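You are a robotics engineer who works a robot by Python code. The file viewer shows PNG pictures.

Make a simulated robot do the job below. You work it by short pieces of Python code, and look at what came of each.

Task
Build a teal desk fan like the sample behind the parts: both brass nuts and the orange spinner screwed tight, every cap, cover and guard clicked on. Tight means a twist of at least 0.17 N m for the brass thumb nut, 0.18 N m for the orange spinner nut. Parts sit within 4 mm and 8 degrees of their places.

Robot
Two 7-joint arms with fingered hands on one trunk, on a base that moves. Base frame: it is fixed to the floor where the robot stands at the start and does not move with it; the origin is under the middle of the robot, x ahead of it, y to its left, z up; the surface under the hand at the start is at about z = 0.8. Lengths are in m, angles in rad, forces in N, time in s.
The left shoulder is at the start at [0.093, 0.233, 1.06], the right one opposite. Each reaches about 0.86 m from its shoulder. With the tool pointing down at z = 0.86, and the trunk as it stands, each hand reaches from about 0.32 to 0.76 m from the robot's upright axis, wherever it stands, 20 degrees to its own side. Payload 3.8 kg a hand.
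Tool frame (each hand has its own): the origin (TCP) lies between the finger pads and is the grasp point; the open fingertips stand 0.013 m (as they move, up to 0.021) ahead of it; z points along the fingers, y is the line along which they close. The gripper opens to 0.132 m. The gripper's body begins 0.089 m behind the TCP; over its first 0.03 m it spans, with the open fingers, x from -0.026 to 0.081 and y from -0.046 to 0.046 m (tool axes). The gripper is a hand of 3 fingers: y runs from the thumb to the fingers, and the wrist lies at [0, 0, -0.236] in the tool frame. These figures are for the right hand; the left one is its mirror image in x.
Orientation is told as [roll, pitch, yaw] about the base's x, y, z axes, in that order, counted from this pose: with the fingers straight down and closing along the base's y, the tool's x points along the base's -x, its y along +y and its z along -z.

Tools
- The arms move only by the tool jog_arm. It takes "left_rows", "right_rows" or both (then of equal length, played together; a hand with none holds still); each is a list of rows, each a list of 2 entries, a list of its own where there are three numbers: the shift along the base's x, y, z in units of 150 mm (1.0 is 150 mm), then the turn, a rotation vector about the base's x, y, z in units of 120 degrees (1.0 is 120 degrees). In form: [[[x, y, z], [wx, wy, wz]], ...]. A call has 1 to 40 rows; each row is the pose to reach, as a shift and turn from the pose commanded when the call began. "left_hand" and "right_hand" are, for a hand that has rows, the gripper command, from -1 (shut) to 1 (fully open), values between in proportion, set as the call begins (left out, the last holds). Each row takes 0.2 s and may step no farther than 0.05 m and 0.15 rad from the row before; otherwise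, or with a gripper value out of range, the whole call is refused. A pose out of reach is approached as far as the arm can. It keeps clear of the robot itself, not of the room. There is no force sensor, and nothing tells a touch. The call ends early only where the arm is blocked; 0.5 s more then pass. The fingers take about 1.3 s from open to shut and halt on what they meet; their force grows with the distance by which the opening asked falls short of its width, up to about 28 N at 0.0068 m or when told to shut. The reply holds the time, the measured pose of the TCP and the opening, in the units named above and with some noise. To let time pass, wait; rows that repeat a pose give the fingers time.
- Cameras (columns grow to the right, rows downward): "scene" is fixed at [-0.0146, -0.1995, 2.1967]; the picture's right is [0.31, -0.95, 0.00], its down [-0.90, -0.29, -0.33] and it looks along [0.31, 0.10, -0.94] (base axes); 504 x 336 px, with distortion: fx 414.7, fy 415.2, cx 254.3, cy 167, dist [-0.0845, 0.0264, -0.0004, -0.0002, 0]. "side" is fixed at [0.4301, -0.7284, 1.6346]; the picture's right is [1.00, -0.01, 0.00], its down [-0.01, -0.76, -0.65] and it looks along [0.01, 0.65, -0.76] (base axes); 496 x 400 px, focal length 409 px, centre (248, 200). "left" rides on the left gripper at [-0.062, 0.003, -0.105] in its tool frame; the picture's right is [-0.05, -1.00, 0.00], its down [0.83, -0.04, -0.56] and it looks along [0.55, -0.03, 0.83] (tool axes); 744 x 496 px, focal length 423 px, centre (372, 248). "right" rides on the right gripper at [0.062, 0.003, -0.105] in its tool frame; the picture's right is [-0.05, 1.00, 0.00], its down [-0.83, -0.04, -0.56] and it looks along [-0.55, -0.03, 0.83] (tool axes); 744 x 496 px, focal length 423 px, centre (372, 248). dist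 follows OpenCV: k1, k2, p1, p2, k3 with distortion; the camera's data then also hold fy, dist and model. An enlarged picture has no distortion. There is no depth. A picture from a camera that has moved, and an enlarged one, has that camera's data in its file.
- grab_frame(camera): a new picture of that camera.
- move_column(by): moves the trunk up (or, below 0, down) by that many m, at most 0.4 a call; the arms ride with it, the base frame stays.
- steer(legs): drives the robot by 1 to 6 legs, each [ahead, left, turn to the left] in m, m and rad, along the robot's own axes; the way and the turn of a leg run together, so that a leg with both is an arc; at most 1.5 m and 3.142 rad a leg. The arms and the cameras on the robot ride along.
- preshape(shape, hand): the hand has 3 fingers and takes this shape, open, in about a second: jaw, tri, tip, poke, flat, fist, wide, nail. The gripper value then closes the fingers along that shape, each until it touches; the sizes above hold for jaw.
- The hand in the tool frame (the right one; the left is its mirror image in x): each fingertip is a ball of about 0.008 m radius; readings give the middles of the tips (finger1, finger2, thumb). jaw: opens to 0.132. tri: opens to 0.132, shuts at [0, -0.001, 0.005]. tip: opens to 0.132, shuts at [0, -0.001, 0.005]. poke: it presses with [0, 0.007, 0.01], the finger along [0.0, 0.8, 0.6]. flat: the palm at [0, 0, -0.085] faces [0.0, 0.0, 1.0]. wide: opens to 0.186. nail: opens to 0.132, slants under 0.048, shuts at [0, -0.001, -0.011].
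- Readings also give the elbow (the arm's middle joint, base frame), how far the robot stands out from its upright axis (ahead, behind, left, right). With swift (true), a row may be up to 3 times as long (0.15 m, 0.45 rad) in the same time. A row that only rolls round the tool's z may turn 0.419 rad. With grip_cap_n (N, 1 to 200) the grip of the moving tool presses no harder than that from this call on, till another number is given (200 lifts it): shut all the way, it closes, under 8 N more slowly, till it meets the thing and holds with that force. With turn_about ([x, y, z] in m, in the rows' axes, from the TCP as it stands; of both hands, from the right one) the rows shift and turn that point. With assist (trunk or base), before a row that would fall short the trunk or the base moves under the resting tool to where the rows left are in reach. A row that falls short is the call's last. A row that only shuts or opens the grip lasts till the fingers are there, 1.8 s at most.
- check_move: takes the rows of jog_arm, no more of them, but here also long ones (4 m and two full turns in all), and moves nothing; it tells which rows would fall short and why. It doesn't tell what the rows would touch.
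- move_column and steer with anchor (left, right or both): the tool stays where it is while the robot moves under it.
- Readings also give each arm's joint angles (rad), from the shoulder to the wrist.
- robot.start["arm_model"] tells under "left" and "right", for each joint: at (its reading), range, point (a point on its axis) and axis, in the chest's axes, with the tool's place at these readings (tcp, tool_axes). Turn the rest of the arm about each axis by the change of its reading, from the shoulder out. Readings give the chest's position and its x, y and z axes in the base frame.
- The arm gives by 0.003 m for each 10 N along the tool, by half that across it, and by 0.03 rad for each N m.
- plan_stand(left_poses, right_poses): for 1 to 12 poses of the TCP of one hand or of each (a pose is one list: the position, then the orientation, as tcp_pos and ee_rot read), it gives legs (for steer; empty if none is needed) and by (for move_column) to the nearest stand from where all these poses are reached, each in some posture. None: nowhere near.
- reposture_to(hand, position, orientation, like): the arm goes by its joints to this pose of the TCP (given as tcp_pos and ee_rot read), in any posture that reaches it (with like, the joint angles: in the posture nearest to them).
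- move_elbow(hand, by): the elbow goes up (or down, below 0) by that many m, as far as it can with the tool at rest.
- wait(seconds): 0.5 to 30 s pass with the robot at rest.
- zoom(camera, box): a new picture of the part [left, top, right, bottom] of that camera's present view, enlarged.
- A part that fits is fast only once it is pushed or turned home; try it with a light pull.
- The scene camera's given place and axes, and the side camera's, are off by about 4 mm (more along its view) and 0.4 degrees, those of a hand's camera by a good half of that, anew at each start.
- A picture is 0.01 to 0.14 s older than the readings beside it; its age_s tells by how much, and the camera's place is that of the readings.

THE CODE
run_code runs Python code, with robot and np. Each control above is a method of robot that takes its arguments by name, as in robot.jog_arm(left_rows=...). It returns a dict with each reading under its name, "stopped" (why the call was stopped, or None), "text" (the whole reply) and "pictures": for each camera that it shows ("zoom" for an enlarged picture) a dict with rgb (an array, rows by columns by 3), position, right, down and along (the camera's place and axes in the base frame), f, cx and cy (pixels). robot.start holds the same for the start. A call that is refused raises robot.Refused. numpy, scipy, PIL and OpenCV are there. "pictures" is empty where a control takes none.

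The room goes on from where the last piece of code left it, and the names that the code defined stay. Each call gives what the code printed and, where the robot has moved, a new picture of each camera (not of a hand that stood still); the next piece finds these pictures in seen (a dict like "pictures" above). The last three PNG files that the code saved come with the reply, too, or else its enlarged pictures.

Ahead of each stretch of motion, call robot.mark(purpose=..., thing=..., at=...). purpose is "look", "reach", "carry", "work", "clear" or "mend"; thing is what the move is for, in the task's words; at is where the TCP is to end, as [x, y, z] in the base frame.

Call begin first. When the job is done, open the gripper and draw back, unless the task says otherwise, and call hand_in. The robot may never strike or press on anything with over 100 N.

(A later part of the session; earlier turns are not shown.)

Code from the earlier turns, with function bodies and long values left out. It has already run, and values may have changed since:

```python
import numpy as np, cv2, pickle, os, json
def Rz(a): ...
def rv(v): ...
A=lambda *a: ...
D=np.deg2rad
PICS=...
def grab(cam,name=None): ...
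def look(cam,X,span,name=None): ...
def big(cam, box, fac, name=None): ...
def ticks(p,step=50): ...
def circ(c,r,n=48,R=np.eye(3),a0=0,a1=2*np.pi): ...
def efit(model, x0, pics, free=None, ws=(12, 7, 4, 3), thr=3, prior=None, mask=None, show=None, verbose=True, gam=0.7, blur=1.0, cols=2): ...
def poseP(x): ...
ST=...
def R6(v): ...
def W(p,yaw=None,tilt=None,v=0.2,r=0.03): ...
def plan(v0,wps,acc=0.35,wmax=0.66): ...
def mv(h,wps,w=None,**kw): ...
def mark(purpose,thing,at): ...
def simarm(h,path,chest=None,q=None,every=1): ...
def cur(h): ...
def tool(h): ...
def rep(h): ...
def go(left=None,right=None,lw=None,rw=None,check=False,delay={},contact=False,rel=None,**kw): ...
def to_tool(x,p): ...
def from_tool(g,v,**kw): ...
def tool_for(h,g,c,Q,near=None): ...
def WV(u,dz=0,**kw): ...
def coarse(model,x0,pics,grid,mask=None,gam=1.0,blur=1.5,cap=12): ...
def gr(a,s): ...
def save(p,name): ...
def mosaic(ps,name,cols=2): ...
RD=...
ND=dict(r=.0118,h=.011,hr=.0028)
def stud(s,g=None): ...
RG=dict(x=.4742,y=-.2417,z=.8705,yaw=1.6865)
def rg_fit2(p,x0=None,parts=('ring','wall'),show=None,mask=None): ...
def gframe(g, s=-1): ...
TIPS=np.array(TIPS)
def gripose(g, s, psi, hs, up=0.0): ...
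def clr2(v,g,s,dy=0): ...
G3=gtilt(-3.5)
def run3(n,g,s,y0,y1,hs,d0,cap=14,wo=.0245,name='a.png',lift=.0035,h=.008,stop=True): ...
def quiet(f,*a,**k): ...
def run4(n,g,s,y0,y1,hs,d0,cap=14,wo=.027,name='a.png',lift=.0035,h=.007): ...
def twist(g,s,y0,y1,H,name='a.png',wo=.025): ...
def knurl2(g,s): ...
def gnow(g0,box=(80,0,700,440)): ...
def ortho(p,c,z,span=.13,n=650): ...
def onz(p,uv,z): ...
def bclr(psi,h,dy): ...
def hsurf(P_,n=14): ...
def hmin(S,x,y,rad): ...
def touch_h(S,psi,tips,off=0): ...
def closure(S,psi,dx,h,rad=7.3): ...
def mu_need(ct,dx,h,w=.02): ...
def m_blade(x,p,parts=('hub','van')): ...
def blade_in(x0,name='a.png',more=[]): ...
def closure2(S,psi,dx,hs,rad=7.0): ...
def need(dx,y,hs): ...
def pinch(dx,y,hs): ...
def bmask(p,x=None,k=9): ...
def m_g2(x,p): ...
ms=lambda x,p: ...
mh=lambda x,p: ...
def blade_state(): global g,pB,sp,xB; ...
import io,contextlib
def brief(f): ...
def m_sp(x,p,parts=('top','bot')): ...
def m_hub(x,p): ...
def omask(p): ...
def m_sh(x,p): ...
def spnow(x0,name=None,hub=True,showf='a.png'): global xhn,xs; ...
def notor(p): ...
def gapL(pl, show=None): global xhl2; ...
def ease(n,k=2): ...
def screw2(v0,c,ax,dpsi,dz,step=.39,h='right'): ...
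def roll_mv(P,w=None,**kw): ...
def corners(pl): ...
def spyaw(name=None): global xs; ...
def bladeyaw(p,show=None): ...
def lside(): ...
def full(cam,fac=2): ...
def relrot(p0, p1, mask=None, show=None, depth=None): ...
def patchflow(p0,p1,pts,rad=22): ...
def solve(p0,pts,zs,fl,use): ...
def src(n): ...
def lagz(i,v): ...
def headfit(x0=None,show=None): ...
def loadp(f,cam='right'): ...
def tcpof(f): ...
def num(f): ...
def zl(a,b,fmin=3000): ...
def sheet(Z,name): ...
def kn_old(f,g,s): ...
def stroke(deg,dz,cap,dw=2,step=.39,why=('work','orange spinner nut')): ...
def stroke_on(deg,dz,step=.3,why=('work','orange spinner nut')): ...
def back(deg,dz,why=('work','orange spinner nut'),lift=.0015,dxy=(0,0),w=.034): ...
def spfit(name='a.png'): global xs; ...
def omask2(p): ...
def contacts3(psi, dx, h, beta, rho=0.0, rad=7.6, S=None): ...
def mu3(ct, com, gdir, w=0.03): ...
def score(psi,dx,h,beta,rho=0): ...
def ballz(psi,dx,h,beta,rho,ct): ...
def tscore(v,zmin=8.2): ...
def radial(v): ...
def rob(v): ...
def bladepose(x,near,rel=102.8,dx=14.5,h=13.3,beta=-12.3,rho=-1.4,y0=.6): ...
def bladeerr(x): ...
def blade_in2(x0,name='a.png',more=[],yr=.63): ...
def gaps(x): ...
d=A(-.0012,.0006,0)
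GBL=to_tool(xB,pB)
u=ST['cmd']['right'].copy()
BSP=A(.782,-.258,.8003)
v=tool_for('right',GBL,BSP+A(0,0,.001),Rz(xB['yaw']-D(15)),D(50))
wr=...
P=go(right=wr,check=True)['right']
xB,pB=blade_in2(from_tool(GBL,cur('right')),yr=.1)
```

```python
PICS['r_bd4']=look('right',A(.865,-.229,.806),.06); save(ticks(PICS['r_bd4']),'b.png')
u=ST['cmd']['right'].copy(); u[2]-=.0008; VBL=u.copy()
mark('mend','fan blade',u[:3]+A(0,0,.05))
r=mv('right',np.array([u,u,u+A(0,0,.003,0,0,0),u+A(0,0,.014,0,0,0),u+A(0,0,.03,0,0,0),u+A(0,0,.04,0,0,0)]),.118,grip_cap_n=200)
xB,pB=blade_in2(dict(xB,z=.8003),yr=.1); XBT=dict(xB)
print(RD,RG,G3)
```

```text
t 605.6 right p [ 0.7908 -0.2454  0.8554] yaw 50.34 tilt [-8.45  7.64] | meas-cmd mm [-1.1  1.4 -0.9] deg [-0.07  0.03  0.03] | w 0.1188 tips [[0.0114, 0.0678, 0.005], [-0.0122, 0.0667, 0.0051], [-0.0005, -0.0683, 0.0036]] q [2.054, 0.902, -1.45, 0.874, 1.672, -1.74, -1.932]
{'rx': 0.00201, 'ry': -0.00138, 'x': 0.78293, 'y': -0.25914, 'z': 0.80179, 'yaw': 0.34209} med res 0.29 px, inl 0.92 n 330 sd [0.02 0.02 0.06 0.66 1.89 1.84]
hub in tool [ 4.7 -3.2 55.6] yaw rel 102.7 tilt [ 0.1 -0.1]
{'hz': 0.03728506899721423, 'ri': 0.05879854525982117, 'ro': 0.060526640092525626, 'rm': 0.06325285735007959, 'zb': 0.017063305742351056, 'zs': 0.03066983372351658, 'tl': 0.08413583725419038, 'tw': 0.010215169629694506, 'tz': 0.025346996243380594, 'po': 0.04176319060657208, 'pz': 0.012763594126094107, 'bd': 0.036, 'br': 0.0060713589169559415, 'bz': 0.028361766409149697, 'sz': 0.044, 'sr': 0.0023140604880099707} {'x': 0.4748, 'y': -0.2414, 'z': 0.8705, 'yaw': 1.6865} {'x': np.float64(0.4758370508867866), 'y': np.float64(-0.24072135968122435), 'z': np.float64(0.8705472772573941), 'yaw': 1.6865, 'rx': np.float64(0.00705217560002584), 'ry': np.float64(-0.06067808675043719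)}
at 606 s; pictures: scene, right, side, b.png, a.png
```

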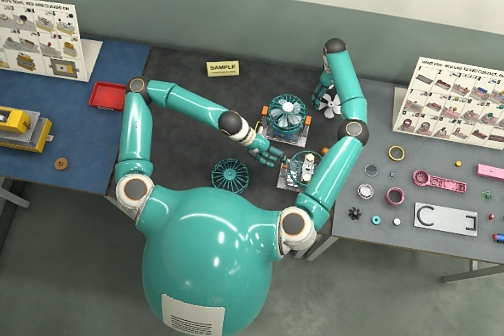

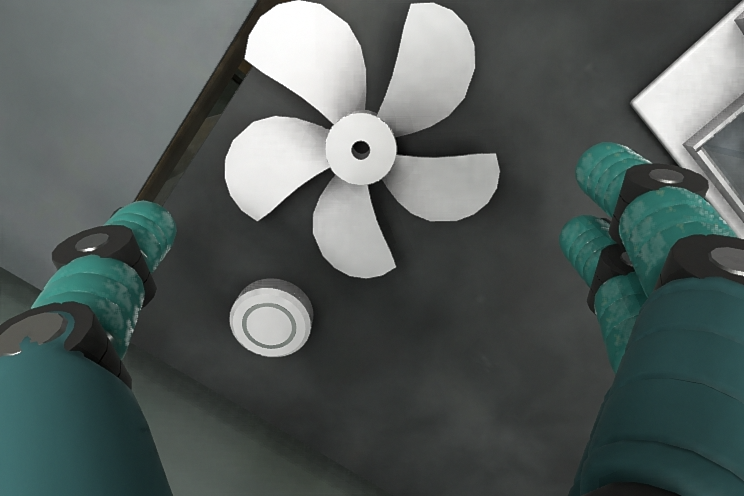

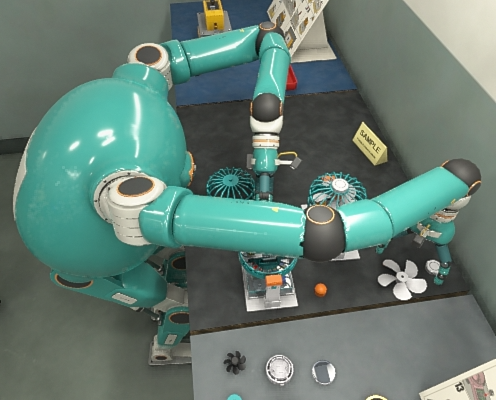

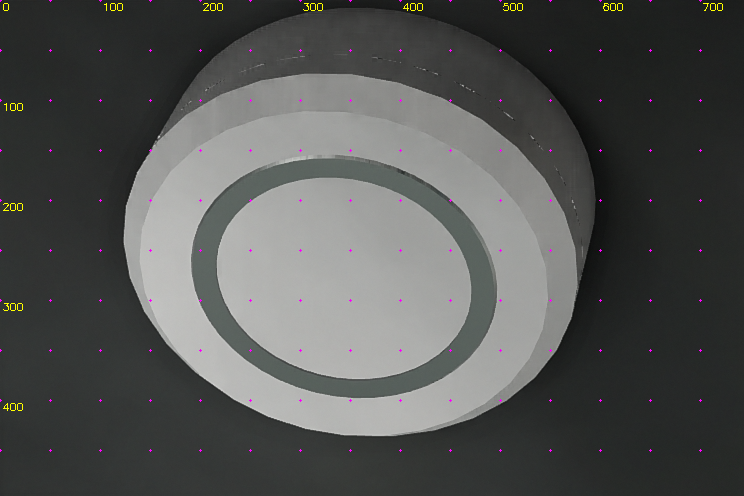

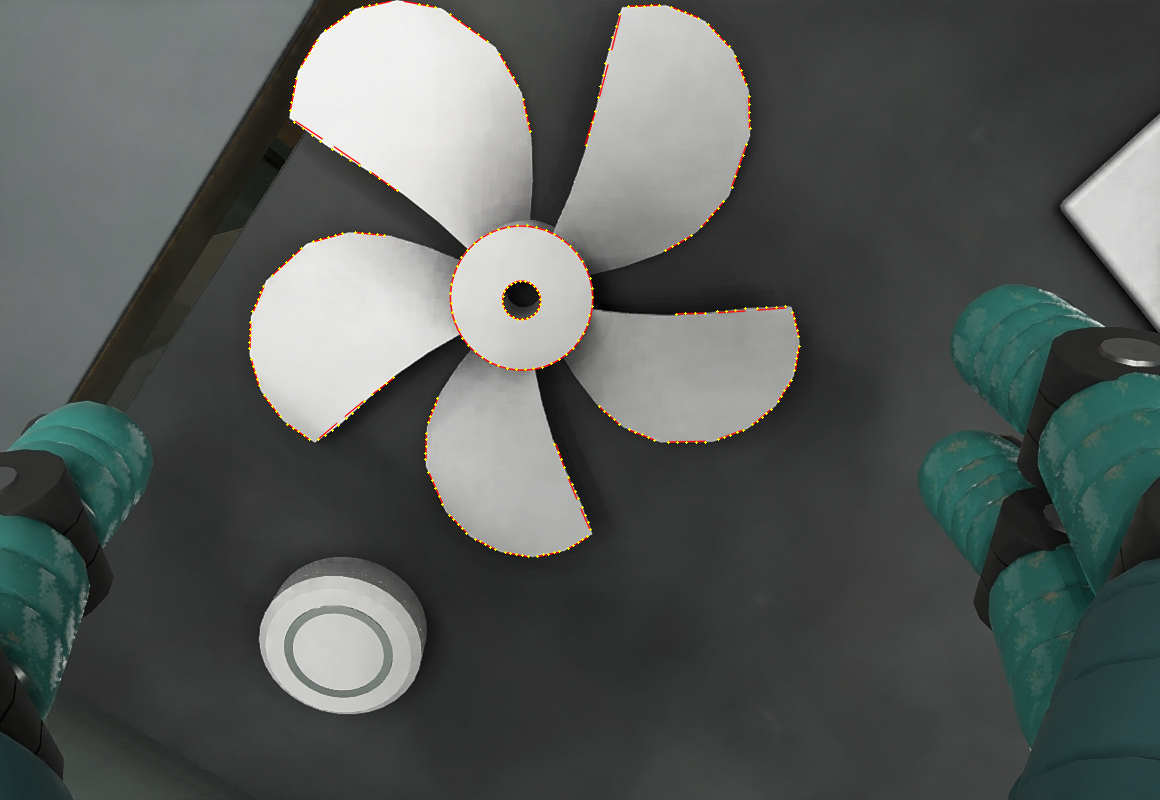

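```python
import inspect
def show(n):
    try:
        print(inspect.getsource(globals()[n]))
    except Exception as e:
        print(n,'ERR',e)
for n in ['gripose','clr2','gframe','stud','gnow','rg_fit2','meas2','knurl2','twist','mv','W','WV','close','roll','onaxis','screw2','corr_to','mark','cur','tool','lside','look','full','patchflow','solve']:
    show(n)
```

```text
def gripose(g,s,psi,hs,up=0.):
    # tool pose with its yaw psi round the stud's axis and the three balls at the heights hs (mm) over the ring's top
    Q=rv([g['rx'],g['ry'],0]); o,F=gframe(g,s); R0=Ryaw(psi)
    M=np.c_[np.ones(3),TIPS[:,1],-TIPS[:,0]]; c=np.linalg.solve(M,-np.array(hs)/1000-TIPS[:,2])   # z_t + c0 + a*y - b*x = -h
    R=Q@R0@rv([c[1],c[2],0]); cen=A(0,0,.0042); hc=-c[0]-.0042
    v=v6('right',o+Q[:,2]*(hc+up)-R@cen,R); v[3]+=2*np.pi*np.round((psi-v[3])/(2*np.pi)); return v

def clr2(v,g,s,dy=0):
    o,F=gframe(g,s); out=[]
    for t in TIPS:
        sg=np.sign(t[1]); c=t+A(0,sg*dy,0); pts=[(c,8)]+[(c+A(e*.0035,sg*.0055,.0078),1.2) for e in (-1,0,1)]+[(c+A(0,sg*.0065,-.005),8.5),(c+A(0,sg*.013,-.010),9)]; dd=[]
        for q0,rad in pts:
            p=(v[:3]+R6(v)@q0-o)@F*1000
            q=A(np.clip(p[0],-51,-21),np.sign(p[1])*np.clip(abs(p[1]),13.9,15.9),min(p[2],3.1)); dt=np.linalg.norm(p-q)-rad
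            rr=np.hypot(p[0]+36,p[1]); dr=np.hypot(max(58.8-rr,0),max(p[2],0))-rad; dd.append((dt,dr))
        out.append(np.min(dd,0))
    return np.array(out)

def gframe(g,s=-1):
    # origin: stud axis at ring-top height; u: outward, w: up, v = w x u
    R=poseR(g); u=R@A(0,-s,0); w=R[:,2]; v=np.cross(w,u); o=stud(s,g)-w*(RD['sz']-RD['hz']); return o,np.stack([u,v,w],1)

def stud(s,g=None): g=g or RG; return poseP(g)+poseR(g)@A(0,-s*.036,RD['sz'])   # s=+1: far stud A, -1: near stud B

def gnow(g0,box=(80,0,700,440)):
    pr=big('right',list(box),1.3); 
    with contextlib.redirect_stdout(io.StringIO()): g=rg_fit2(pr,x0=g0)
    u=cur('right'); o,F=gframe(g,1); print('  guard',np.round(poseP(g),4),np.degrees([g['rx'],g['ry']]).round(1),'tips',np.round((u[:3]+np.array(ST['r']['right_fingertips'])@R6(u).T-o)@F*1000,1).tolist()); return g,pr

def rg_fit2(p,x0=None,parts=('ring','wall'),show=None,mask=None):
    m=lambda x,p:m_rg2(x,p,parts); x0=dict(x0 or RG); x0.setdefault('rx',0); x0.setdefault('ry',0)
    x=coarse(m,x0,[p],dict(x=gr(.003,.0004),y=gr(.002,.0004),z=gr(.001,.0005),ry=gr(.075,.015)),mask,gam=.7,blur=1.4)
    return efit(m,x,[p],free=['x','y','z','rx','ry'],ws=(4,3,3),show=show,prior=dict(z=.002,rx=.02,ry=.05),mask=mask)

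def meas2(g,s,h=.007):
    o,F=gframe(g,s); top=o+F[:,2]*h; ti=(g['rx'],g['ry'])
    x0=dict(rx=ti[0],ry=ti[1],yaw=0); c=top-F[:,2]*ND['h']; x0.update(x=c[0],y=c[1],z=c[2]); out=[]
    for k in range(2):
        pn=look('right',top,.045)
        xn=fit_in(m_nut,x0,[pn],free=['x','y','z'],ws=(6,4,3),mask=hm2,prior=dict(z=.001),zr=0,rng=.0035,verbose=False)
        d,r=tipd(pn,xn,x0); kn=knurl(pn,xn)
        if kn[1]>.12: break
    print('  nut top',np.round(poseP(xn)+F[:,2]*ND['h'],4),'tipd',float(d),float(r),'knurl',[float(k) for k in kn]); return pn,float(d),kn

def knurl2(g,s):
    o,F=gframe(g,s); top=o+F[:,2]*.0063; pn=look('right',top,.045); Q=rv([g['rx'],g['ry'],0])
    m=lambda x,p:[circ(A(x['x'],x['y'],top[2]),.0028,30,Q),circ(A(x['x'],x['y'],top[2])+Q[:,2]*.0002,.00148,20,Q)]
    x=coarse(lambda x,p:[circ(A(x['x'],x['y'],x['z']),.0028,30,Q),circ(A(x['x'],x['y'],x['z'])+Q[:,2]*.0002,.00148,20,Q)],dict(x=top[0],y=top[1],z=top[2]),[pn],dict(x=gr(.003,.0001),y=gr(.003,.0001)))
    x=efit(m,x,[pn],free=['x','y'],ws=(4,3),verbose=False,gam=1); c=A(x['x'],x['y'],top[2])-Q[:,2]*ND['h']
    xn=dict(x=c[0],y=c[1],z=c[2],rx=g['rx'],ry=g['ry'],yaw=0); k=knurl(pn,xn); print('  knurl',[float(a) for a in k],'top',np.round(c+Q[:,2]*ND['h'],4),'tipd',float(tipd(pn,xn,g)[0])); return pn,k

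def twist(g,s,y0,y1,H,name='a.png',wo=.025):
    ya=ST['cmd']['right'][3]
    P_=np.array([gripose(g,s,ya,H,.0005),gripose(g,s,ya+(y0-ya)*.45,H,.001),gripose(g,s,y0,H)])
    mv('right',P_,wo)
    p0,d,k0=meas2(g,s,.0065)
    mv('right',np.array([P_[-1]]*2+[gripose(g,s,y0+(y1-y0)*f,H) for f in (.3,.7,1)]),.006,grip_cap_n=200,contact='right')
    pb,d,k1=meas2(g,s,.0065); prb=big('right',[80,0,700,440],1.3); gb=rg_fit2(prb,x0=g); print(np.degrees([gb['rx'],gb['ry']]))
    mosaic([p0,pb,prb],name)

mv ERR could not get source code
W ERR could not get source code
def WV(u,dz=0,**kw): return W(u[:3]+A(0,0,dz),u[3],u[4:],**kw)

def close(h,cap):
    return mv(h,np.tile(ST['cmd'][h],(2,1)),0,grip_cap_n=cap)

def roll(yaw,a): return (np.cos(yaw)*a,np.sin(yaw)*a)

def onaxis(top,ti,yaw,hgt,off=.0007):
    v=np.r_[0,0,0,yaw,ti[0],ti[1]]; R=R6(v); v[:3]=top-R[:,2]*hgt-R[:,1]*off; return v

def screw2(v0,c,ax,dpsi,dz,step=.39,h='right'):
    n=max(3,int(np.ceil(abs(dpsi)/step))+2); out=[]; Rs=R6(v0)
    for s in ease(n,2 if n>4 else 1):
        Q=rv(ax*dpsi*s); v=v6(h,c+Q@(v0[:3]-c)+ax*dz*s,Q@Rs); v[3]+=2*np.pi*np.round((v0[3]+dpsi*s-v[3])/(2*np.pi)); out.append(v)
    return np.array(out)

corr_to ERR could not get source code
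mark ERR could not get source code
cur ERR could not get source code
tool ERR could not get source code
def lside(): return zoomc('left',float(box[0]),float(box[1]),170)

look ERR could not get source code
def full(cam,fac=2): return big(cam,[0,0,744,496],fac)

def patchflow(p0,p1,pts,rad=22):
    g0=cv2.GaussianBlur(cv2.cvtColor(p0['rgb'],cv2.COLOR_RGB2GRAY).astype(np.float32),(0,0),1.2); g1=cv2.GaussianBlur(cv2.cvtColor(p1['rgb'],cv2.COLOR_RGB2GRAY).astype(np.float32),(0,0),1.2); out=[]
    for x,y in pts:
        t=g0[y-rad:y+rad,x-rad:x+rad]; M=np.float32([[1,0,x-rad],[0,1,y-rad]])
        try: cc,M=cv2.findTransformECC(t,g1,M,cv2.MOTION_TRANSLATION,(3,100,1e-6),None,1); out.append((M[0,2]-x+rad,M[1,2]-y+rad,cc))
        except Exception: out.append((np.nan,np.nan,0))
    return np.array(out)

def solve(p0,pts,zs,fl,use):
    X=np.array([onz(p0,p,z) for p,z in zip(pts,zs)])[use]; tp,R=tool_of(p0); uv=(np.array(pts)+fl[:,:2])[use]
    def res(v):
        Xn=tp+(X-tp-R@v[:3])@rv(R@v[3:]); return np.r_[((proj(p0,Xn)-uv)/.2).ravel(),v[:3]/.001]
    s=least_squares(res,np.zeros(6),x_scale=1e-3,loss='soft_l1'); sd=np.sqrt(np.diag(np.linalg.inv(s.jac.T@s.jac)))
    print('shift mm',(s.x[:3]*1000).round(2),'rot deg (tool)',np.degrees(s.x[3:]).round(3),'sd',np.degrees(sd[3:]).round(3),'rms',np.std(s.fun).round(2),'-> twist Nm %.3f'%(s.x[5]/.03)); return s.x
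at 606 s; pictures: none, as the robot has not moved
```

```python
import linecache
pa=look('side',A(.55,-.2,.9),.5); pb=look('left',A(.4755,-.242,.915),.2); pc=full('right',1.2); pd=look('scene',A(.55,-.2,.9),.6)
mosaic([pa,pb,pc,pd],'a.png')
print(RD, ND, TIPS)
rep('left'); rep('right')
```

```text
{'hz': 0.03728506899721423, 'ri': 0.05879854525982117, 'ro': 0.060526640092525626, 'rm': 0.06325285735007959, 'zb': 0.017063305742351056, 'zs': 0.03066983372351658, 'tl': 0.08413583725419038, 'tw': 0.010215169629694506, 'tz': 0.025346996243380594, 'po': 0.04176319060657208, 'pz': 0.012763594126094107, 'bd': 0.036, 'br': 0.0060713589169559415, 'bz': 0.028361766409149697, 'sz': 0.044, 'sr': 0.0023140604880099707} {'r': 0.0121, 'h': 0.0122, 'hr': 0.0028} [[ 0.0122  0.0148  0.0047]
 [-0.012   0.0148  0.0047]
 [ 0.     -0.0185  0.003 ]]
t 605.6 left p [ 0.4682 -0.139   0.8992] yaw -3.43 tilt [-44.01   2.37] | meas-cmd mm [ 1.2 -0.5  6.1] deg [-0.32 -1.05  0.01] | w 0.0442 tips [[-0.0123, 0.0297, 0.0048], [0.0125, 0.0299, 0.0056], [-0.0005, -0.0324, 0.0057]] q [2.019, 0.785, -1.283, 2.161, -1.609, 0.794, 0.131]
t 605.6 right p [ 0.7908 -0.2454  0.8554] yaw 50.34 tilt [-8.45  7.64] | meas-cmd mm [-1.1  1.4 -0.9] deg [-0.07  0.03  0.03] | w 0.1188 tips [[0.0114, 0.0678, 0.005], [-0.0122, 0.0667, 0.0051], [-0.0005, -0.0683, 0.0036]] q [2.054, 0.902, -1.45, 0.874, 1.672, -1.74, -1.932]
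at 606 s; pictures: a.png
```

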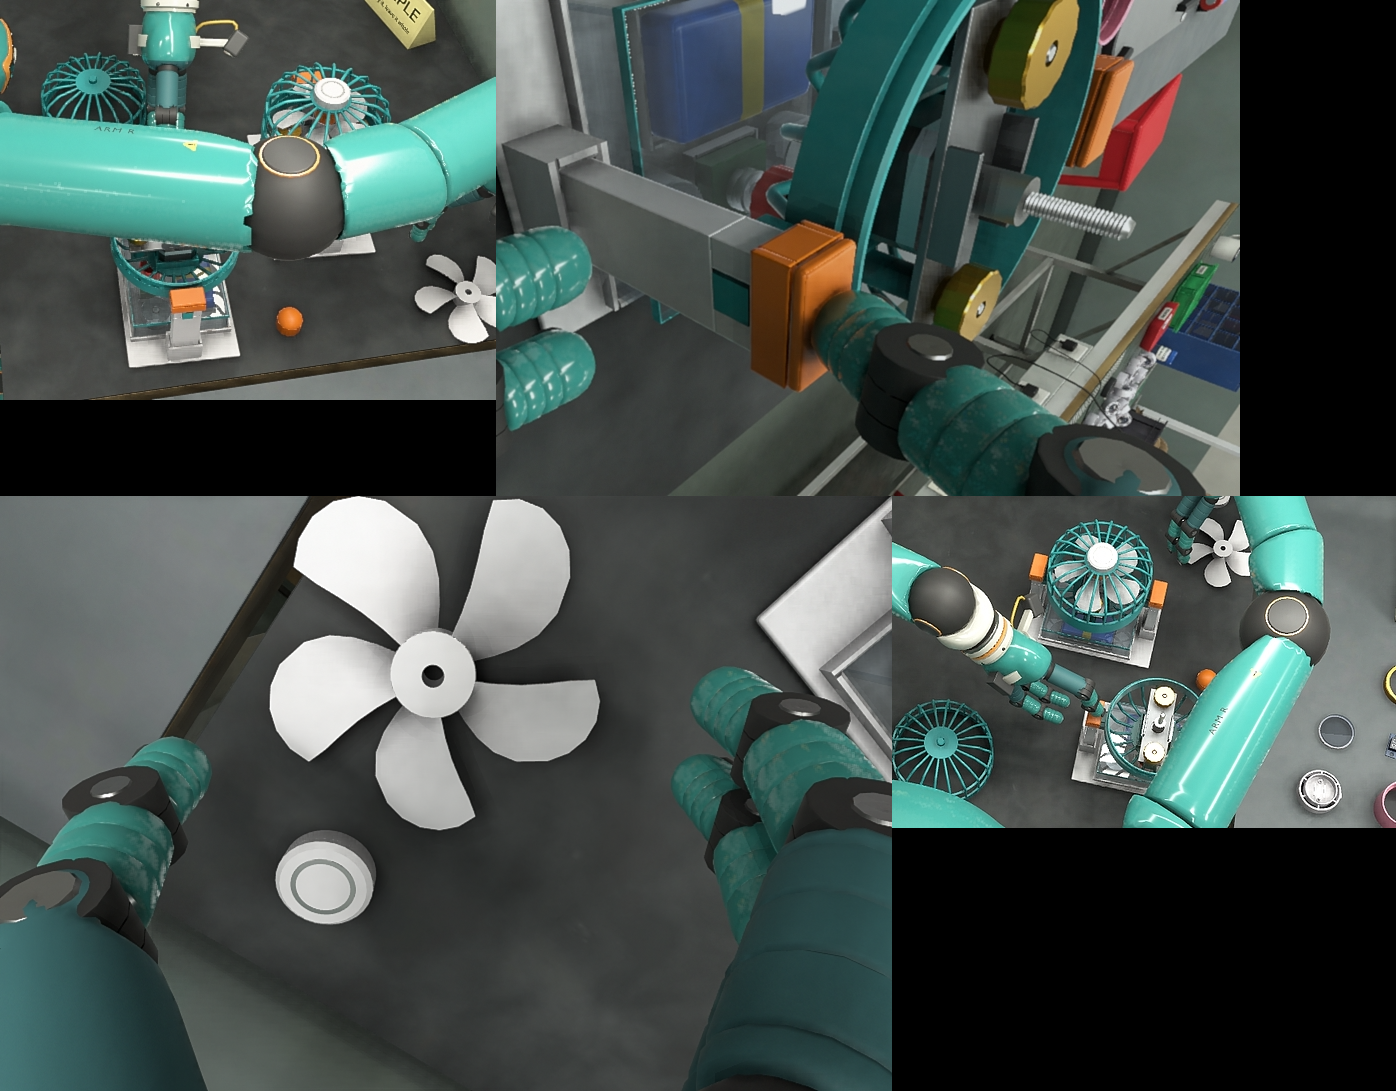

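```python
G0=dict(x=.4755,y=-.2420,z=.8705,yaw=1.70,rx=0.,ry=0.)
H5=(6.5,6.0,5.5)
vh=gripose(G0,-1,D(22),H5,.024); print(vh,np.degrees(vh[3:]))
u=cur('right')
wr=[W(A(.76,-.265,.93),u[3]-D(5),(0,0),v=.22,r=.04),W(A(.62,-.275,.985),D(36),v=.23,r=.06),W(A(.455,-.25,.985),vh[3],vh[4:],v=.2,r=.025),WV(vh,v=.1)]
P=go(right=wr,check=True)['right']; print(P[:,:4].round(3))
q=simarm('right',P,every=4)
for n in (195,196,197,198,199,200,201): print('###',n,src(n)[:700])
```

```text
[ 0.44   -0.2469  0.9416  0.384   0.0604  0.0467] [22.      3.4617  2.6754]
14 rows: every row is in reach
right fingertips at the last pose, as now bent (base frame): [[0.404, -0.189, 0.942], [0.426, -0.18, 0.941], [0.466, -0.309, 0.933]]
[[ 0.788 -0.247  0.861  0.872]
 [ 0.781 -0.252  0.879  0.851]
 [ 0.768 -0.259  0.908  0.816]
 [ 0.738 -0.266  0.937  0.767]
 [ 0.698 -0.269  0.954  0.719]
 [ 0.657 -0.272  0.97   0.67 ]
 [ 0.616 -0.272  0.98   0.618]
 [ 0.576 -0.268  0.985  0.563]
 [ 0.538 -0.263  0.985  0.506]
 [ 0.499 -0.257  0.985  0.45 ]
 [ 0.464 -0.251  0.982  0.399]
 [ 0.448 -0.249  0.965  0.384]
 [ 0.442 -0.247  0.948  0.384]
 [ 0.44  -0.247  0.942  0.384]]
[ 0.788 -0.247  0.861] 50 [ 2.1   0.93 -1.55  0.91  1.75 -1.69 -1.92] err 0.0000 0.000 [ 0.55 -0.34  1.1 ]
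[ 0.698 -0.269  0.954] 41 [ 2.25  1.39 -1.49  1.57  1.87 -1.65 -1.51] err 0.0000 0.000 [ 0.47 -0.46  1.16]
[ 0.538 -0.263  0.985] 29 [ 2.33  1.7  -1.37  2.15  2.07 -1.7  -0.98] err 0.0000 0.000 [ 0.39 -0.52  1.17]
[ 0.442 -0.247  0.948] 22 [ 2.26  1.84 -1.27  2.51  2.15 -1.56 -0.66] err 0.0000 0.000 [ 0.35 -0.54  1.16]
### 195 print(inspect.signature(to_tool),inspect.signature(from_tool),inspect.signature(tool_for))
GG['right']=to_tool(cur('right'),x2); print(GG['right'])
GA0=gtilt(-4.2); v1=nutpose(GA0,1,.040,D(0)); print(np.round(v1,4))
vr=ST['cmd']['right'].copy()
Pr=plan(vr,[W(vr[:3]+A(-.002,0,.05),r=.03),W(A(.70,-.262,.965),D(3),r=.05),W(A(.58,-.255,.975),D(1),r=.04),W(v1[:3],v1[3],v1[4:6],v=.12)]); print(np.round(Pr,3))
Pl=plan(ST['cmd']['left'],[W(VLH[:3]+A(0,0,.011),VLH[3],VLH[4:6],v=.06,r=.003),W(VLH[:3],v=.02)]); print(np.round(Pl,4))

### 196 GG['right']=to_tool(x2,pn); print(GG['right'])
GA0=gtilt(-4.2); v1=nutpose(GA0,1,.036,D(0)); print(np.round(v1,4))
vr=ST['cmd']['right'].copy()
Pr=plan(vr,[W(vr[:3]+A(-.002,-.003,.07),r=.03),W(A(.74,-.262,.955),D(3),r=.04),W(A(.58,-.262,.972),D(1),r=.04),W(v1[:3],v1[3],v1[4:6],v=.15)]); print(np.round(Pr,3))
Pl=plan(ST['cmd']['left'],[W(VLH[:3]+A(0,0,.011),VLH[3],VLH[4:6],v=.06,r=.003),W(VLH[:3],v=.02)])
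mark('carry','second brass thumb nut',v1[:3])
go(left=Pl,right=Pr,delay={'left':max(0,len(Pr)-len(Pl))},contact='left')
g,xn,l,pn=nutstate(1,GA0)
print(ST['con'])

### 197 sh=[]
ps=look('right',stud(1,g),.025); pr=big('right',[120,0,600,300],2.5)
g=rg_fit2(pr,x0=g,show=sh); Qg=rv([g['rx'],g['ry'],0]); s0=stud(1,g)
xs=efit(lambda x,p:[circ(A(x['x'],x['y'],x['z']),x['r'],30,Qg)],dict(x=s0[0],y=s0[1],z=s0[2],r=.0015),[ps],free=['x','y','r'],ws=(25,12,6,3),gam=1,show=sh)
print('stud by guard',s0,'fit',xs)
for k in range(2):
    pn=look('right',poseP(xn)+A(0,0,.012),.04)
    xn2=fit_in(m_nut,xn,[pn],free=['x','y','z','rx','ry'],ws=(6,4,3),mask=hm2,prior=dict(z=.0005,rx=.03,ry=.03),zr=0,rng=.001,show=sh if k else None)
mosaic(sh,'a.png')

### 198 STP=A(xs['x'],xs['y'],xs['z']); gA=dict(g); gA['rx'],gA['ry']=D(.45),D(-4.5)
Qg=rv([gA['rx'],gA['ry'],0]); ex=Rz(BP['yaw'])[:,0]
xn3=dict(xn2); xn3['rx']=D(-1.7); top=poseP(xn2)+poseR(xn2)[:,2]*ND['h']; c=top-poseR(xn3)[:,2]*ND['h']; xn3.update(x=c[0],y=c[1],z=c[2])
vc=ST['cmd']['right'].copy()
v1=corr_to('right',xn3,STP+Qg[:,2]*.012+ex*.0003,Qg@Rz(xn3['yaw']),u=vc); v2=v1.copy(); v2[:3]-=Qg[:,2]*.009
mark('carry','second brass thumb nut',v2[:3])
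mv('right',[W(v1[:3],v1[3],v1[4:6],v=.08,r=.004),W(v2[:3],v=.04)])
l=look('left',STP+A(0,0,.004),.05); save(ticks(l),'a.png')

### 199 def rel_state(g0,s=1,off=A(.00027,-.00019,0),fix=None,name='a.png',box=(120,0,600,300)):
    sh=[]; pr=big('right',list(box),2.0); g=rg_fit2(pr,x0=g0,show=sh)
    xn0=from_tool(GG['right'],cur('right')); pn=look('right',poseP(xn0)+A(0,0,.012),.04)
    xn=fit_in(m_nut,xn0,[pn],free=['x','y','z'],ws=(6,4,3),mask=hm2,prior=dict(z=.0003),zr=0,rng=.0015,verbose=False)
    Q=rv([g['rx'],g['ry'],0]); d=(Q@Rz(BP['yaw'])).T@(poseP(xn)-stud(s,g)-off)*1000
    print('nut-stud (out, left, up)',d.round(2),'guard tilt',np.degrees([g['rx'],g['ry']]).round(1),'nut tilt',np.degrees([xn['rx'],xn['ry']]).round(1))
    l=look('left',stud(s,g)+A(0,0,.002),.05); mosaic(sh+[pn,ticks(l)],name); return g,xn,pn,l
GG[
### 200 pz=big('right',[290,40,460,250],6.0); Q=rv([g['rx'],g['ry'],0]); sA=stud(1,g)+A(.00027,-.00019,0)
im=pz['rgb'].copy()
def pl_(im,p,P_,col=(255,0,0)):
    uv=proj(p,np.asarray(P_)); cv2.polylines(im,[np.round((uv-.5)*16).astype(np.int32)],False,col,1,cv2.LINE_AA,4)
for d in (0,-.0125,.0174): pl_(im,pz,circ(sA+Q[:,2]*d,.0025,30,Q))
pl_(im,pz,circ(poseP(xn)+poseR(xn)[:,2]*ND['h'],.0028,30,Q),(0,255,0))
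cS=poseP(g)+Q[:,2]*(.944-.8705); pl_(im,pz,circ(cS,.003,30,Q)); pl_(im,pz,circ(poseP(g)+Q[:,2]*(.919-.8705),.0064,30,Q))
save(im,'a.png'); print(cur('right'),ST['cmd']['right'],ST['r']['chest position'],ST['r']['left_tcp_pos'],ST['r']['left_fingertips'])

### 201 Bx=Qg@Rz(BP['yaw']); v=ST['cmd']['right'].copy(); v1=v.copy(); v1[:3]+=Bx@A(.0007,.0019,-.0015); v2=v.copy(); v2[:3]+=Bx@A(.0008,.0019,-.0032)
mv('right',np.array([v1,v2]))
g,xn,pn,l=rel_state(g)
at 606 s; pictures: scene, side
```

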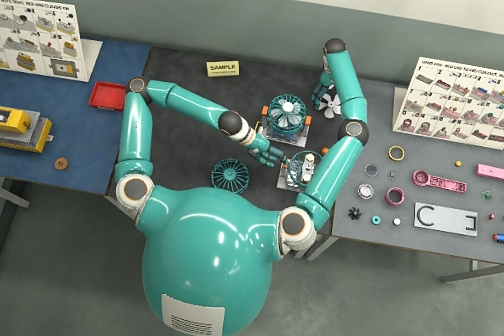

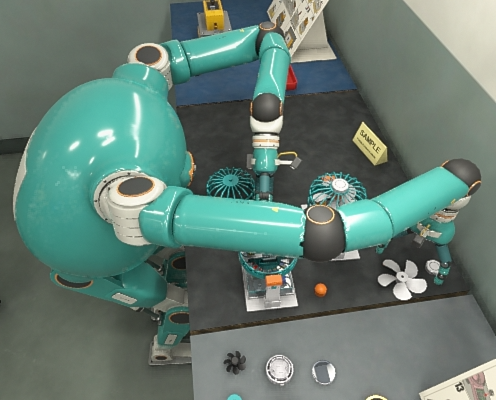

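```python
mark('mend','near brass thumb nut (tighten more)',vh)
r=mv('right',P,.027,grip_cap_n=200)
sh=[]; pr=big('right',[40,0,700,440],1.5); g=rg_fit2(pr,x0=G0,show=sh); print(np.degrees([g['rx'],g['ry']]),stud(-1,g))
pn=look('right',stud(-1,g),.05)
mosaic(sh+[pn,grab('left')],'a.png')
```

```text
t 608.7 right p [ 0.4402 -0.2471  0.942 ] yaw 21.99 tilt [3.46 2.65] | meas-cmd mm [ 0.4 -0.4  0.7] deg [-0.01 -0.   -0.05] | w 0.0271 tips [[0.0129, 0.0209, 0.0052], [-0.0117, 0.0211, 0.0048], [0.0004, -0.022, 0.004]] q [1.957, 1.831, -0.932, 2.512, 2.169, -1.587, -0.639]
{'x': 0.4753, 'y': -0.23995, 'z': 0.87029, 'yaw': 1.7, 'rx': 0.00164, 'ry': -0.00228} med res 0.34 px, inl 0.94 n 192 sd [0.11 0.07 0.14 2.26 2.35]
[ 0.094  -0.1306] [ 0.4395 -0.2447  0.9142]
at 609 s; pictures: scene, right, side, a.png
```

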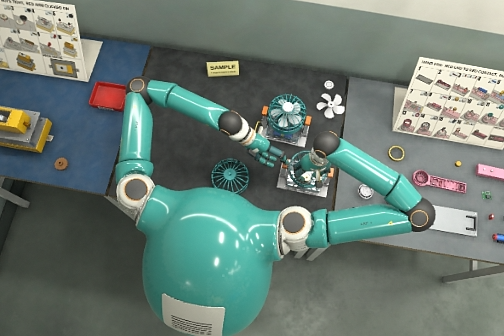

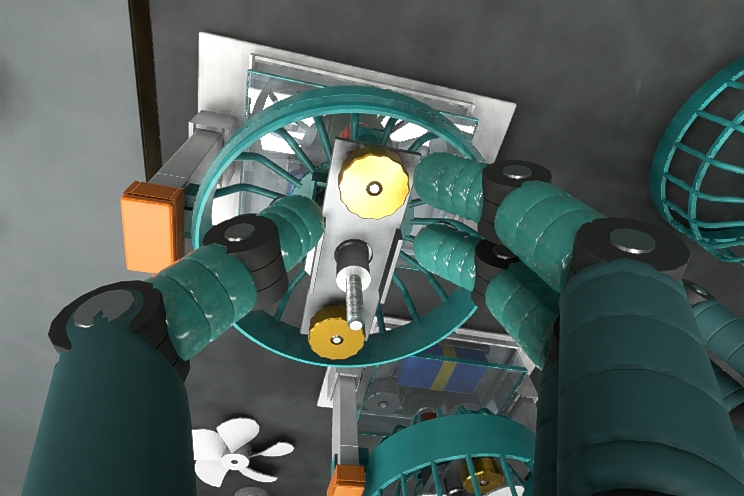

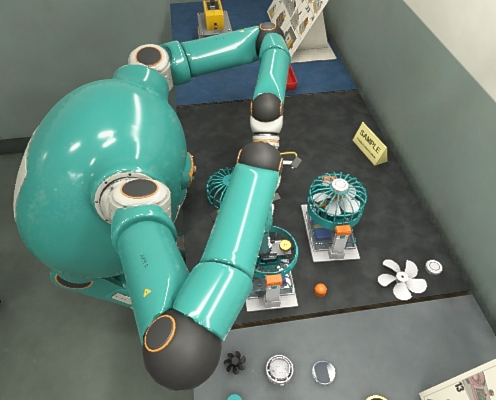

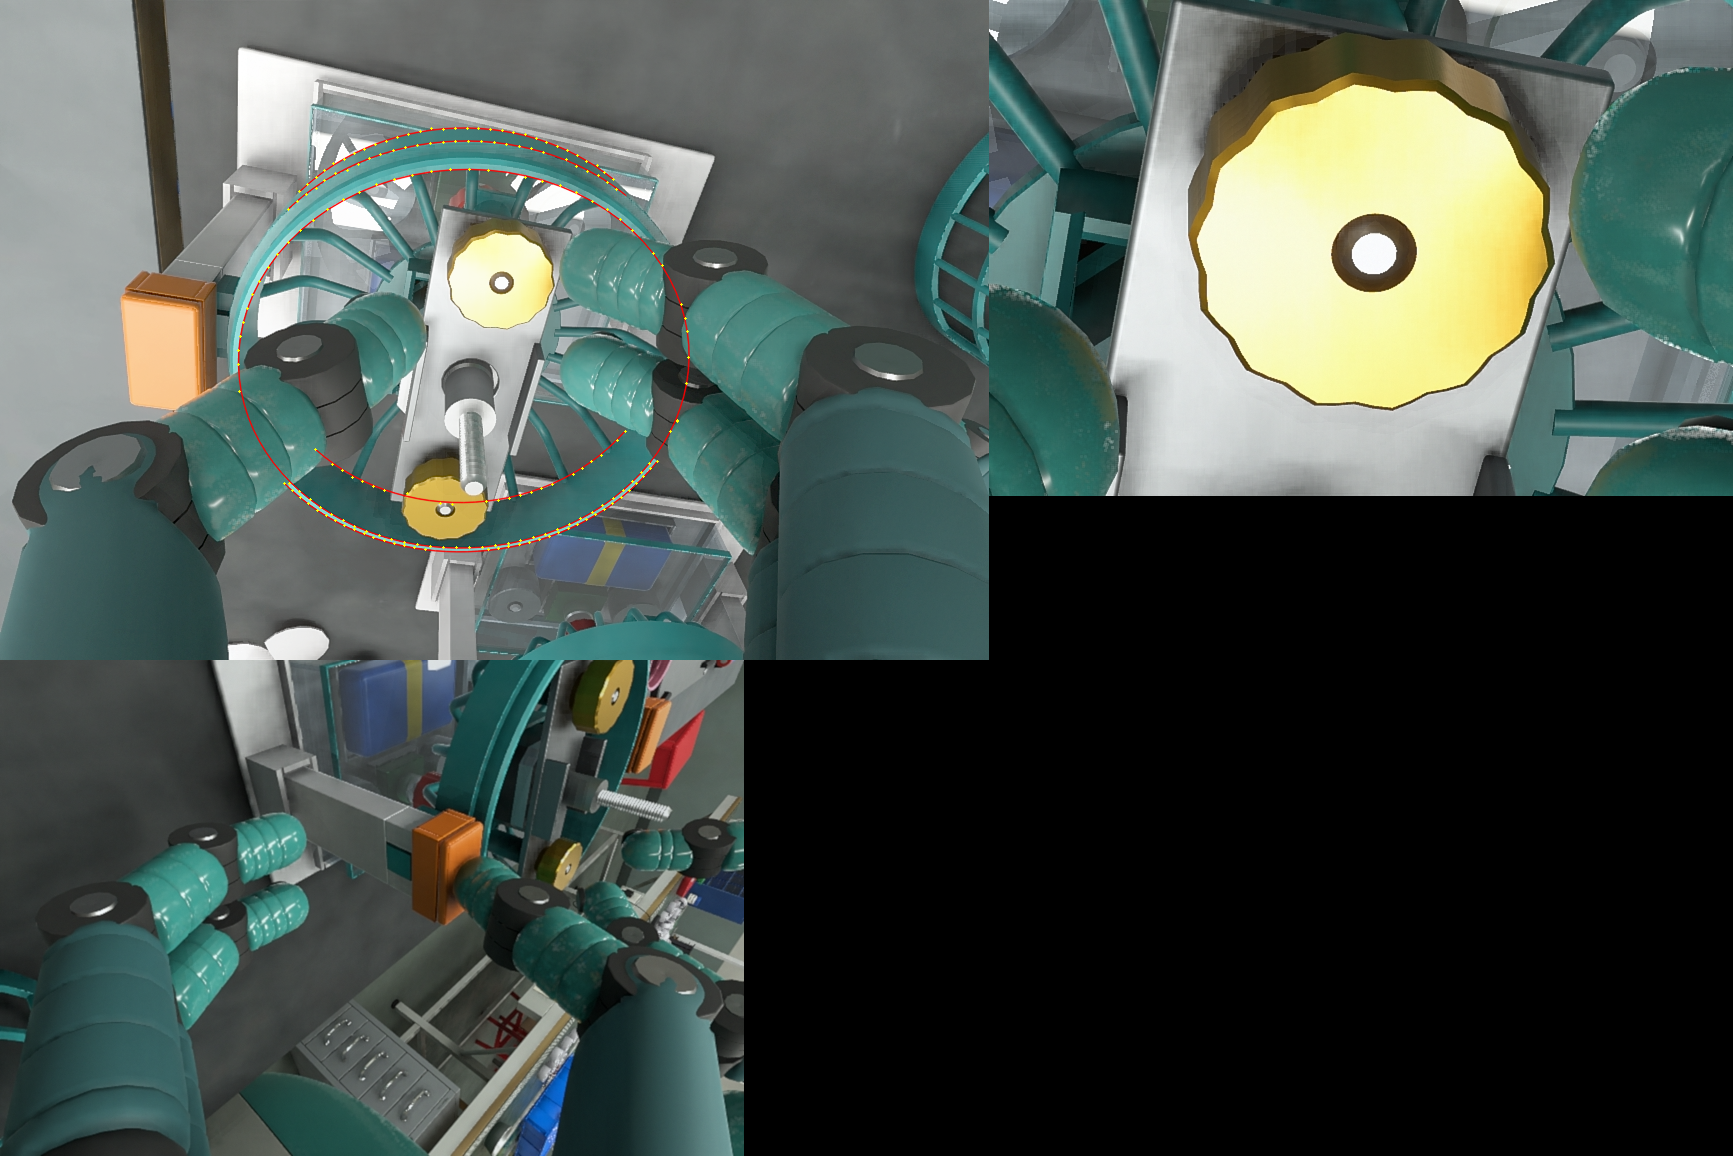

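```python
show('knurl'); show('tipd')
def nutc(g,s):
    o,F=gframe(g,s); top=o+F[:,2]*.0063; pn=look('right',top,.045); Q=rv([g['rx'],g['ry'],0])
    m=lambda x,p:[circ(A(x['x'],x['y'],x['z']),.0028,30,Q),circ(A(x['x'],x['y'],x['z'])+Q[:,2]*.0002,.00148,20,Q)]
    x=coarse(m,dict(x=top[0],y=top[1],z=top[2]),[pn],dict(x=gr(.003,.0001),y=gr(.003,.0001)))
    x=efit(m,x,[pn],free=['x','y'],ws=(4,3),verbose=False,gam=1); return poseP(x),pn
cn,pn=nutc(g,-1); cf,pf=nutc(g,1); print(cn,cf,np.linalg.norm(cf-cn),'yaw',np.arctan2(*(cf-cn)[1::-1])+np.pi/2,(cn+cf)/2)
pn,k=knurl2(g,-1); pf,k=knurl2(g,1)
mosaic([pn,pf],'a.png')
```

```text
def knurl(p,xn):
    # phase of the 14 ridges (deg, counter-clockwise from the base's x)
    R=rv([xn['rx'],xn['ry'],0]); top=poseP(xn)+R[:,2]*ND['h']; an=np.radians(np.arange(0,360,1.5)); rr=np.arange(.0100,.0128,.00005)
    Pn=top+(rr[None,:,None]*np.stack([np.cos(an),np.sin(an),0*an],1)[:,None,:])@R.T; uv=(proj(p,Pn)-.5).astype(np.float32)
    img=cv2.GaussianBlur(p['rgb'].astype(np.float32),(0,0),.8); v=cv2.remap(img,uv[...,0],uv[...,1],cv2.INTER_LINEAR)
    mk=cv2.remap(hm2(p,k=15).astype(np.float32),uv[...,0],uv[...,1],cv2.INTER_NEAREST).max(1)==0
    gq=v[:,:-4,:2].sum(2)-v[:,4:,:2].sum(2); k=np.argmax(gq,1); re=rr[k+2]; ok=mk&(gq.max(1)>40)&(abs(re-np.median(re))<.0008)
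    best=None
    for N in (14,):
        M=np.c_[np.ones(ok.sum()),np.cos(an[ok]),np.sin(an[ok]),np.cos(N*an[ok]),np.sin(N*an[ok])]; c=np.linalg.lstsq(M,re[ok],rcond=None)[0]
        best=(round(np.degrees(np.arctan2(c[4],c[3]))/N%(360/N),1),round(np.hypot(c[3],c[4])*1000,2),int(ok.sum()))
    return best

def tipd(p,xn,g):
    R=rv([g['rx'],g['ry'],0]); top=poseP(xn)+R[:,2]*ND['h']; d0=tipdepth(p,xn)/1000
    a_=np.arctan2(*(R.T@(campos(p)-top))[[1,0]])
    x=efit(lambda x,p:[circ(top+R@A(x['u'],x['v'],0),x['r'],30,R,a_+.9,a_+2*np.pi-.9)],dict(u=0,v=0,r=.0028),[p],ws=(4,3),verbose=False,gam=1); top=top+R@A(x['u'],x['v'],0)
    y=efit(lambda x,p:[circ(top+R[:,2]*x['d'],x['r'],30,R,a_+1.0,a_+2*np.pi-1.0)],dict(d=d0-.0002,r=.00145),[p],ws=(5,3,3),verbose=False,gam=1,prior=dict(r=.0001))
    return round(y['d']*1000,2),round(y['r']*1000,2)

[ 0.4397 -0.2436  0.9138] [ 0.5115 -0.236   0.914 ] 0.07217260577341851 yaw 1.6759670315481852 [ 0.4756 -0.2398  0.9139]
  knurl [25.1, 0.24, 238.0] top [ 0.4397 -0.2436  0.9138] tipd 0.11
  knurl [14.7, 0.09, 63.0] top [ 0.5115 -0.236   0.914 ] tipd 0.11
at 609 s; pictures: a.png
```

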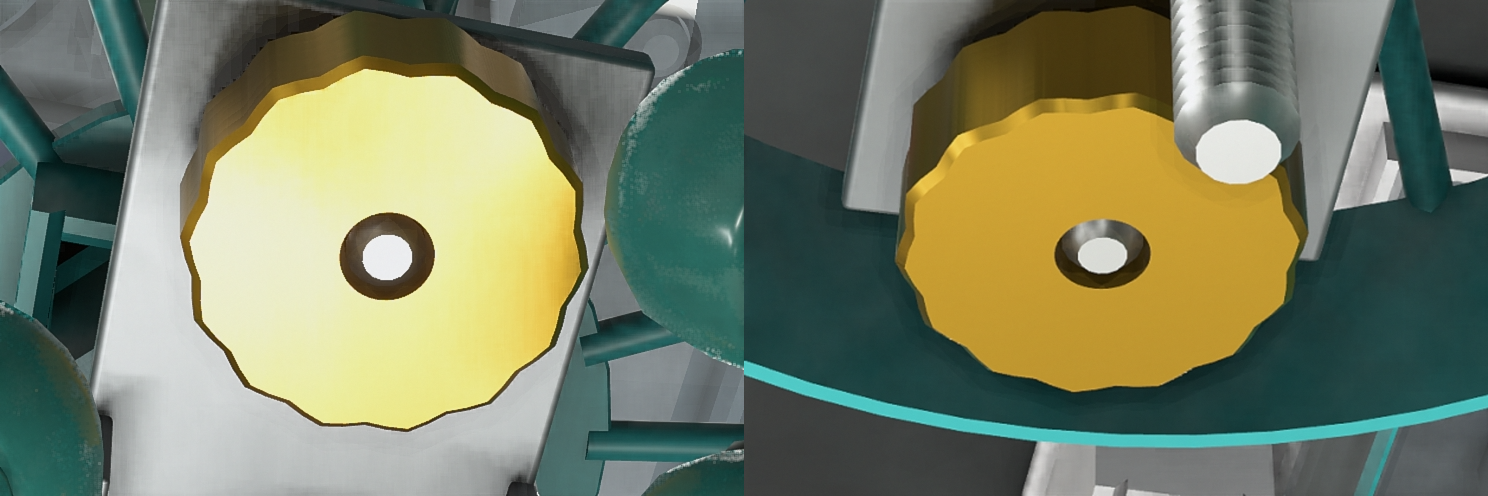

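```python
G5=dict(g,x=.4755,y=-.2398,z=.8703,yaw=1.676); print(stud(-1,G5))
def gp(g,s,psi,hs,up=0.,dx=1.,dy=-.7):
    v=gripose(g,s,D(psi),hs,up); R=R6(v); v[:3]-=R@A(dx,dy,0)/1000; return v
for H in ((6.5,6,5.5),(6,6,5),(5.5,5.5,4.5),(5,5.5,4)):
  print(H)
  for ps in (26,22,18,14,10,6,2,-2,-6):
    v=gp(G5,-1,ps,H,dy=0); print(ps,'closed',clr2(v,G5,-1).round(1).tolist(),'open',clr2(v,G5,-1,.004).round(1).min(0))
for i in (144,145,146,147,148,149,150,204,205,206,207,208,209,210,211,212,213): print(i,ST['log'][i]['right_fingertips'],ST['log'][i]['right_width'])
```

```text
[ 0.4396 -0.2437  0.9142]
(6.5, 6, 5.5)
26 closed [[28.9, -1.2], [6.3, 13.2], [6.0, 16.2]] open [ 5.5 -1.2]
22 closed [[28.1, -0.6], [5.0, 14.4], [7.2, 14.6]] open [ 7.  -1.2]
18 closed [[27.2, 0.1], [3.8, 15.6], [8.5, 13.1]] open [ 5.6 -1.2]
14 closed [[26.3, 0.9], [2.6, 17.0], [9.7, 11.8]] open [ 4.1 -1.1]
10 closed [[25.4, 1.7], [1.5, 18.4], [11.0, 10.5]] open [ 2.5 -0.1]
6 closed [[24.4, 2.6], [0.5, 19.9], [12.3, 9.4]] open [1.1 1. ]
2 closed [[23.3, 3.6], [-0.4, 21.5], [13.6, 8.4]] open [-0.3  2.2]
-2 closed [[22.2, 4.7], [-1.2, 23.2], [14.9, 7.6]] open [-1.6  3.4]
-6 closed [[21.1, 5.5], [-1.7, 24.9], [16.1, 6.7]] open [-2.6  4.4]
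(6, 6, 5)
26 closed [[28.9, -1.2], [6.3, 13.3], [5.9, 15.7]] open [ 5.4 -1.2]
22 closed [[28.1, -0.5], [5.0, 14.4], [7.1, 14.1]] open [ 7.  -1.2]
18 closed [[27.2, 0.2], [3.8, 15.7], [8.4, 12.6]] open [ 5.6 -1.2]
14 closed [[26.3, 1.0], [2.6, 17.0], [9.7, 11.2]] open [ 4.1 -1. ]
10 closed [[25.3, 1.8], [1.5, 18.4], [11.0, 10.0]] open [2.6 0.1]
6 closed [[24.3, 2.8], [0.5, 19.9], [12.3, 8.8]] open [1.1 1.1]
2 closed [[23.3, 3.8], [-0.4, 21.5], [13.6, 7.8]] open [-0.3  2.3]
-2 closed [[22.2, 4.5], [-1.2, 23.2], [14.8, 7.0]] open [-1.6  3.5]
-6 closed [[21.0, 5.3], [-1.7, 24.9], [16.1, 6.3]] open [-2.6  4. ]
(5.5, 5.5, 4.5)
26 closed [[28.9, -1.2], [6.3, 12.9], [5.9, 15.4]] open [ 5.4 -1.2]
22 closed [[28.0, -0.5], [4.9, 14.1], [7.1, 13.8]] open [ 6.9 -1.2]
18 closed [[27.2, 0.2], [3.7, 15.3], [8.4, 12.3]] open [ 5.5 -1.2]
14 closed [[26.2, 1.0], [2.5, 16.7], [9.6, 10.9]] open [ 4. -1.]
10 closed [[25.3, 1.8], [1.4, 18.1], [10.9, 9.6]] open [2.4 0.1]
6 closed [[24.3, 2.8], [0.3, 19.6], [12.2, 8.4]] open [0.9 1.1]
2 closed [[23.2, 3.5], [-0.6, 21.2], [13.5, 7.4]] open [-0.5  2.3]
-2 closed [[22.1, 4.3], [-1.4, 22.9], [14.8, 6.5]] open [-1.8  3.5]
-6 closed [[21.0, 5.0], [-1.9, 24.6], [16.0, 5.8]] open [-2.8  3.6]
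(5, 5.5, 4)
26 closed [[28.8, -1.1], [6.3, 13.0], [5.8, 14.9]] open [ 5.3 -1.3]
22 closed [[28.0, -0.4], [4.9, 14.1], [7.1, 13.3]] open [ 6.9 -1.2]
18 closed [[27.1, 0.3], [3.7, 15.4], [8.3, 11.8]] open [ 5.5 -1.2]
14 closed [[26.2, 1.1], [2.5, 16.7], [9.6, 10.3]] open [ 4.  -0.9]
10 closed [[25.3, 2.0], [1.4, 18.1], [10.9, 9.0]] open [2.4 0.2]
6 closed [[24.3, 2.6], [0.4, 19.6], [12.2, 7.9]] open [0.9 1.2]
2 closed [[23.2, 3.3], [-0.6, 21.2], [13.5, 6.8]] open [-0.5  2.4]
-2 closed [[22.1, 4.0], [-1.4, 22.9], [14.8, 6.0]] open [-1.8  3.3]
-6 closed [[20.9, 4.8], [-1.9, 24.6], [16.0, 5.2]] open [-2.8  3.1]
144 [[0.0118, 0.0141, 0.0029], [-0.0123, 0.0216, 0.005], [-0.0005, -0.0208, 0.0031]] 0.0245
145 [[0.0116, 0.013, 0.0045], [-0.0121, 0.0153, 0.005], [0.0, -0.018, 0.0035]] 0.0193
146 [[0.0115, 0.0149, 0.0037], [-0.0125, 0.0169, 0.0051], [0.0012, -0.0198, 0.0033]] 0.0233
147 [[0.0118, 0.0131, 0.0044], [-0.0119, 0.016, 0.005], [-0.0003, -0.0187, 0.0024]] 0.0202
148 [[0.0119, 0.0123, 0.0033], [-0.0121, 0.0156, 0.0044], [-0.0003, -0.0187, 0.0024]] 0.0205
149 [[0.0118, 0.0106, 0.0033], [-0.0122, 0.0149, 0.0042], [0.0003, -0.0179, 0.0023]] 0.0202
150 [[0.0122, 0.0132, 0.0028], [-0.0119, 0.0179, 0.0051], [-0.0004, -0.019, 0.0025]] 0.0223
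204 [[0.0122, 0.0161, 0.0051], [-0.0116, 0.0215, 0.0055], [-0.0001, -0.0205, 0.0042]] 0.0228
205 [[0.0119, 0.015, 0.0049], [-0.0118, 0.0131, 0.0051], [-0.0004, -0.0185, 0.0042]] 0.0179
206 [[0.0119, 0.0152, 0.004], [-0.0126, 0.0133, 0.0042], [0.0004, -0.0171, 0.0029]] 0.0174
207 [[0.012, 0.0181, 0.0053], [-0.0116, 0.0166, 0.0047], [-0.0003, -0.0203, 0.0049]] 0.0234
208 [[0.012, 0.0149, 0.004], [-0.0113, 0.0127, 0.0038], [-0.0005, -0.0175, 0.0031]] 0.0179
209 [[0.0121, 0.0182, 0.0039], [-0.0119, 0.0157, 0.0052], [0.0002, -0.0203, 0.003]] 0.0242
210 [[0.0121, 0.0161, 0.0059], [-0.0123, 0.0117, 0.0043], [-0.0002, -0.0165, 0.003]] 0.0175
211 [[0.0121, 0.0208, 0.0049], [-0.0124, 0.0167, 0.0046], [-0.0006, -0.0197, 0.0025]] 0.026
212 [[0.0118, 0.0152, 0.0049], [-0.0117, 0.0131, 0.0032], [0.0001, -0.0169, 0.0034]] 0.0181
213 [[0.0117, 0.0193, 0.005], [-0.0123, 0.0181, 0.0045], [0.0004, -0.0206, 0.0027]] 0.0248
at 609 s; pictures: none, as the robot has not moved
```

```python
H5=(6.2,6.0,5.0)
v=gp(G5,-1,16,H5,.003,dx=1.2,dy=1.); u=ST['cmd']['right'].copy()
P=plan(u,[WV(v,.008,v=.08,r=.004),WV(v,v=.05)]); print(len(P))
r=mv('right',P,.0235)
def nstate(g0,s=-1,name=None):
    pr=big('right',[80,0,700,440],1.3)
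    with contextlib.redirect_stdout(io.StringIO()): g=rg_fit2(pr,x0=g0)
    pn,k=knurl2(g,s); c,_=nutc(g,s); tp,R=tool('right'); o,F=gframe(g,s)
    tips=(tp+np.array(ST['r']['right_fingertips'])@R.T-(c-F[:,2]*.0063))@F*1000
    ax=F[:,2]; cc=c+ax*((.0042-(R.T@(c-tp))[2])/(R.T@ax)[2])
    print('  guard',poseP(g).round(4),np.degrees([g['rx'],g['ry']]).round(1),'nut in tool',(R.T@(cc-tp)*1000).round(2),'tips (u,v,h)',tips.round(1).tolist(),'r',np.hypot(tips[:,0],tips[:,1]).round(1))
    return g,c,pn,pr
g,c,pn,pr=nstate(G5); mosaic([pn,pr,look('left',c,.07)],'a.png')
```

```text
4
t 610.1 right p [ 0.4414 -0.2447  0.9202] yaw 16.06 tilt [4.6  1.67] | meas-cmd mm [ 1.  -0.2  0.9] deg [0.18 0.01 0.07] | w 0.022 tips [[0.0121, 0.0201, 0.0065], [-0.012, 0.02, 0.0058], [-0.0004, -0.0217, 0.0041]] q [1.164, 1.377, -0.005, 2.513, 2.044, -1.958, -0.297]
  knurl [25.1, 0.24, 238.0] top [ 0.4386 -0.2443  0.914 ] tipd 0.12
  guard [ 0.4743 -0.2407  0.8706] [ 0.  -0.3] nut in tool [2.53 0.8  4.2 ] tips (u,v,h) [[12.8, -17.5, 7.8], [-11.0, -21.5, 8.3], [-6.8, 21.6, 6.5]] r [21.7 24.1 22.6]
at 610 s; pictures: scene, right, side, a.png
```

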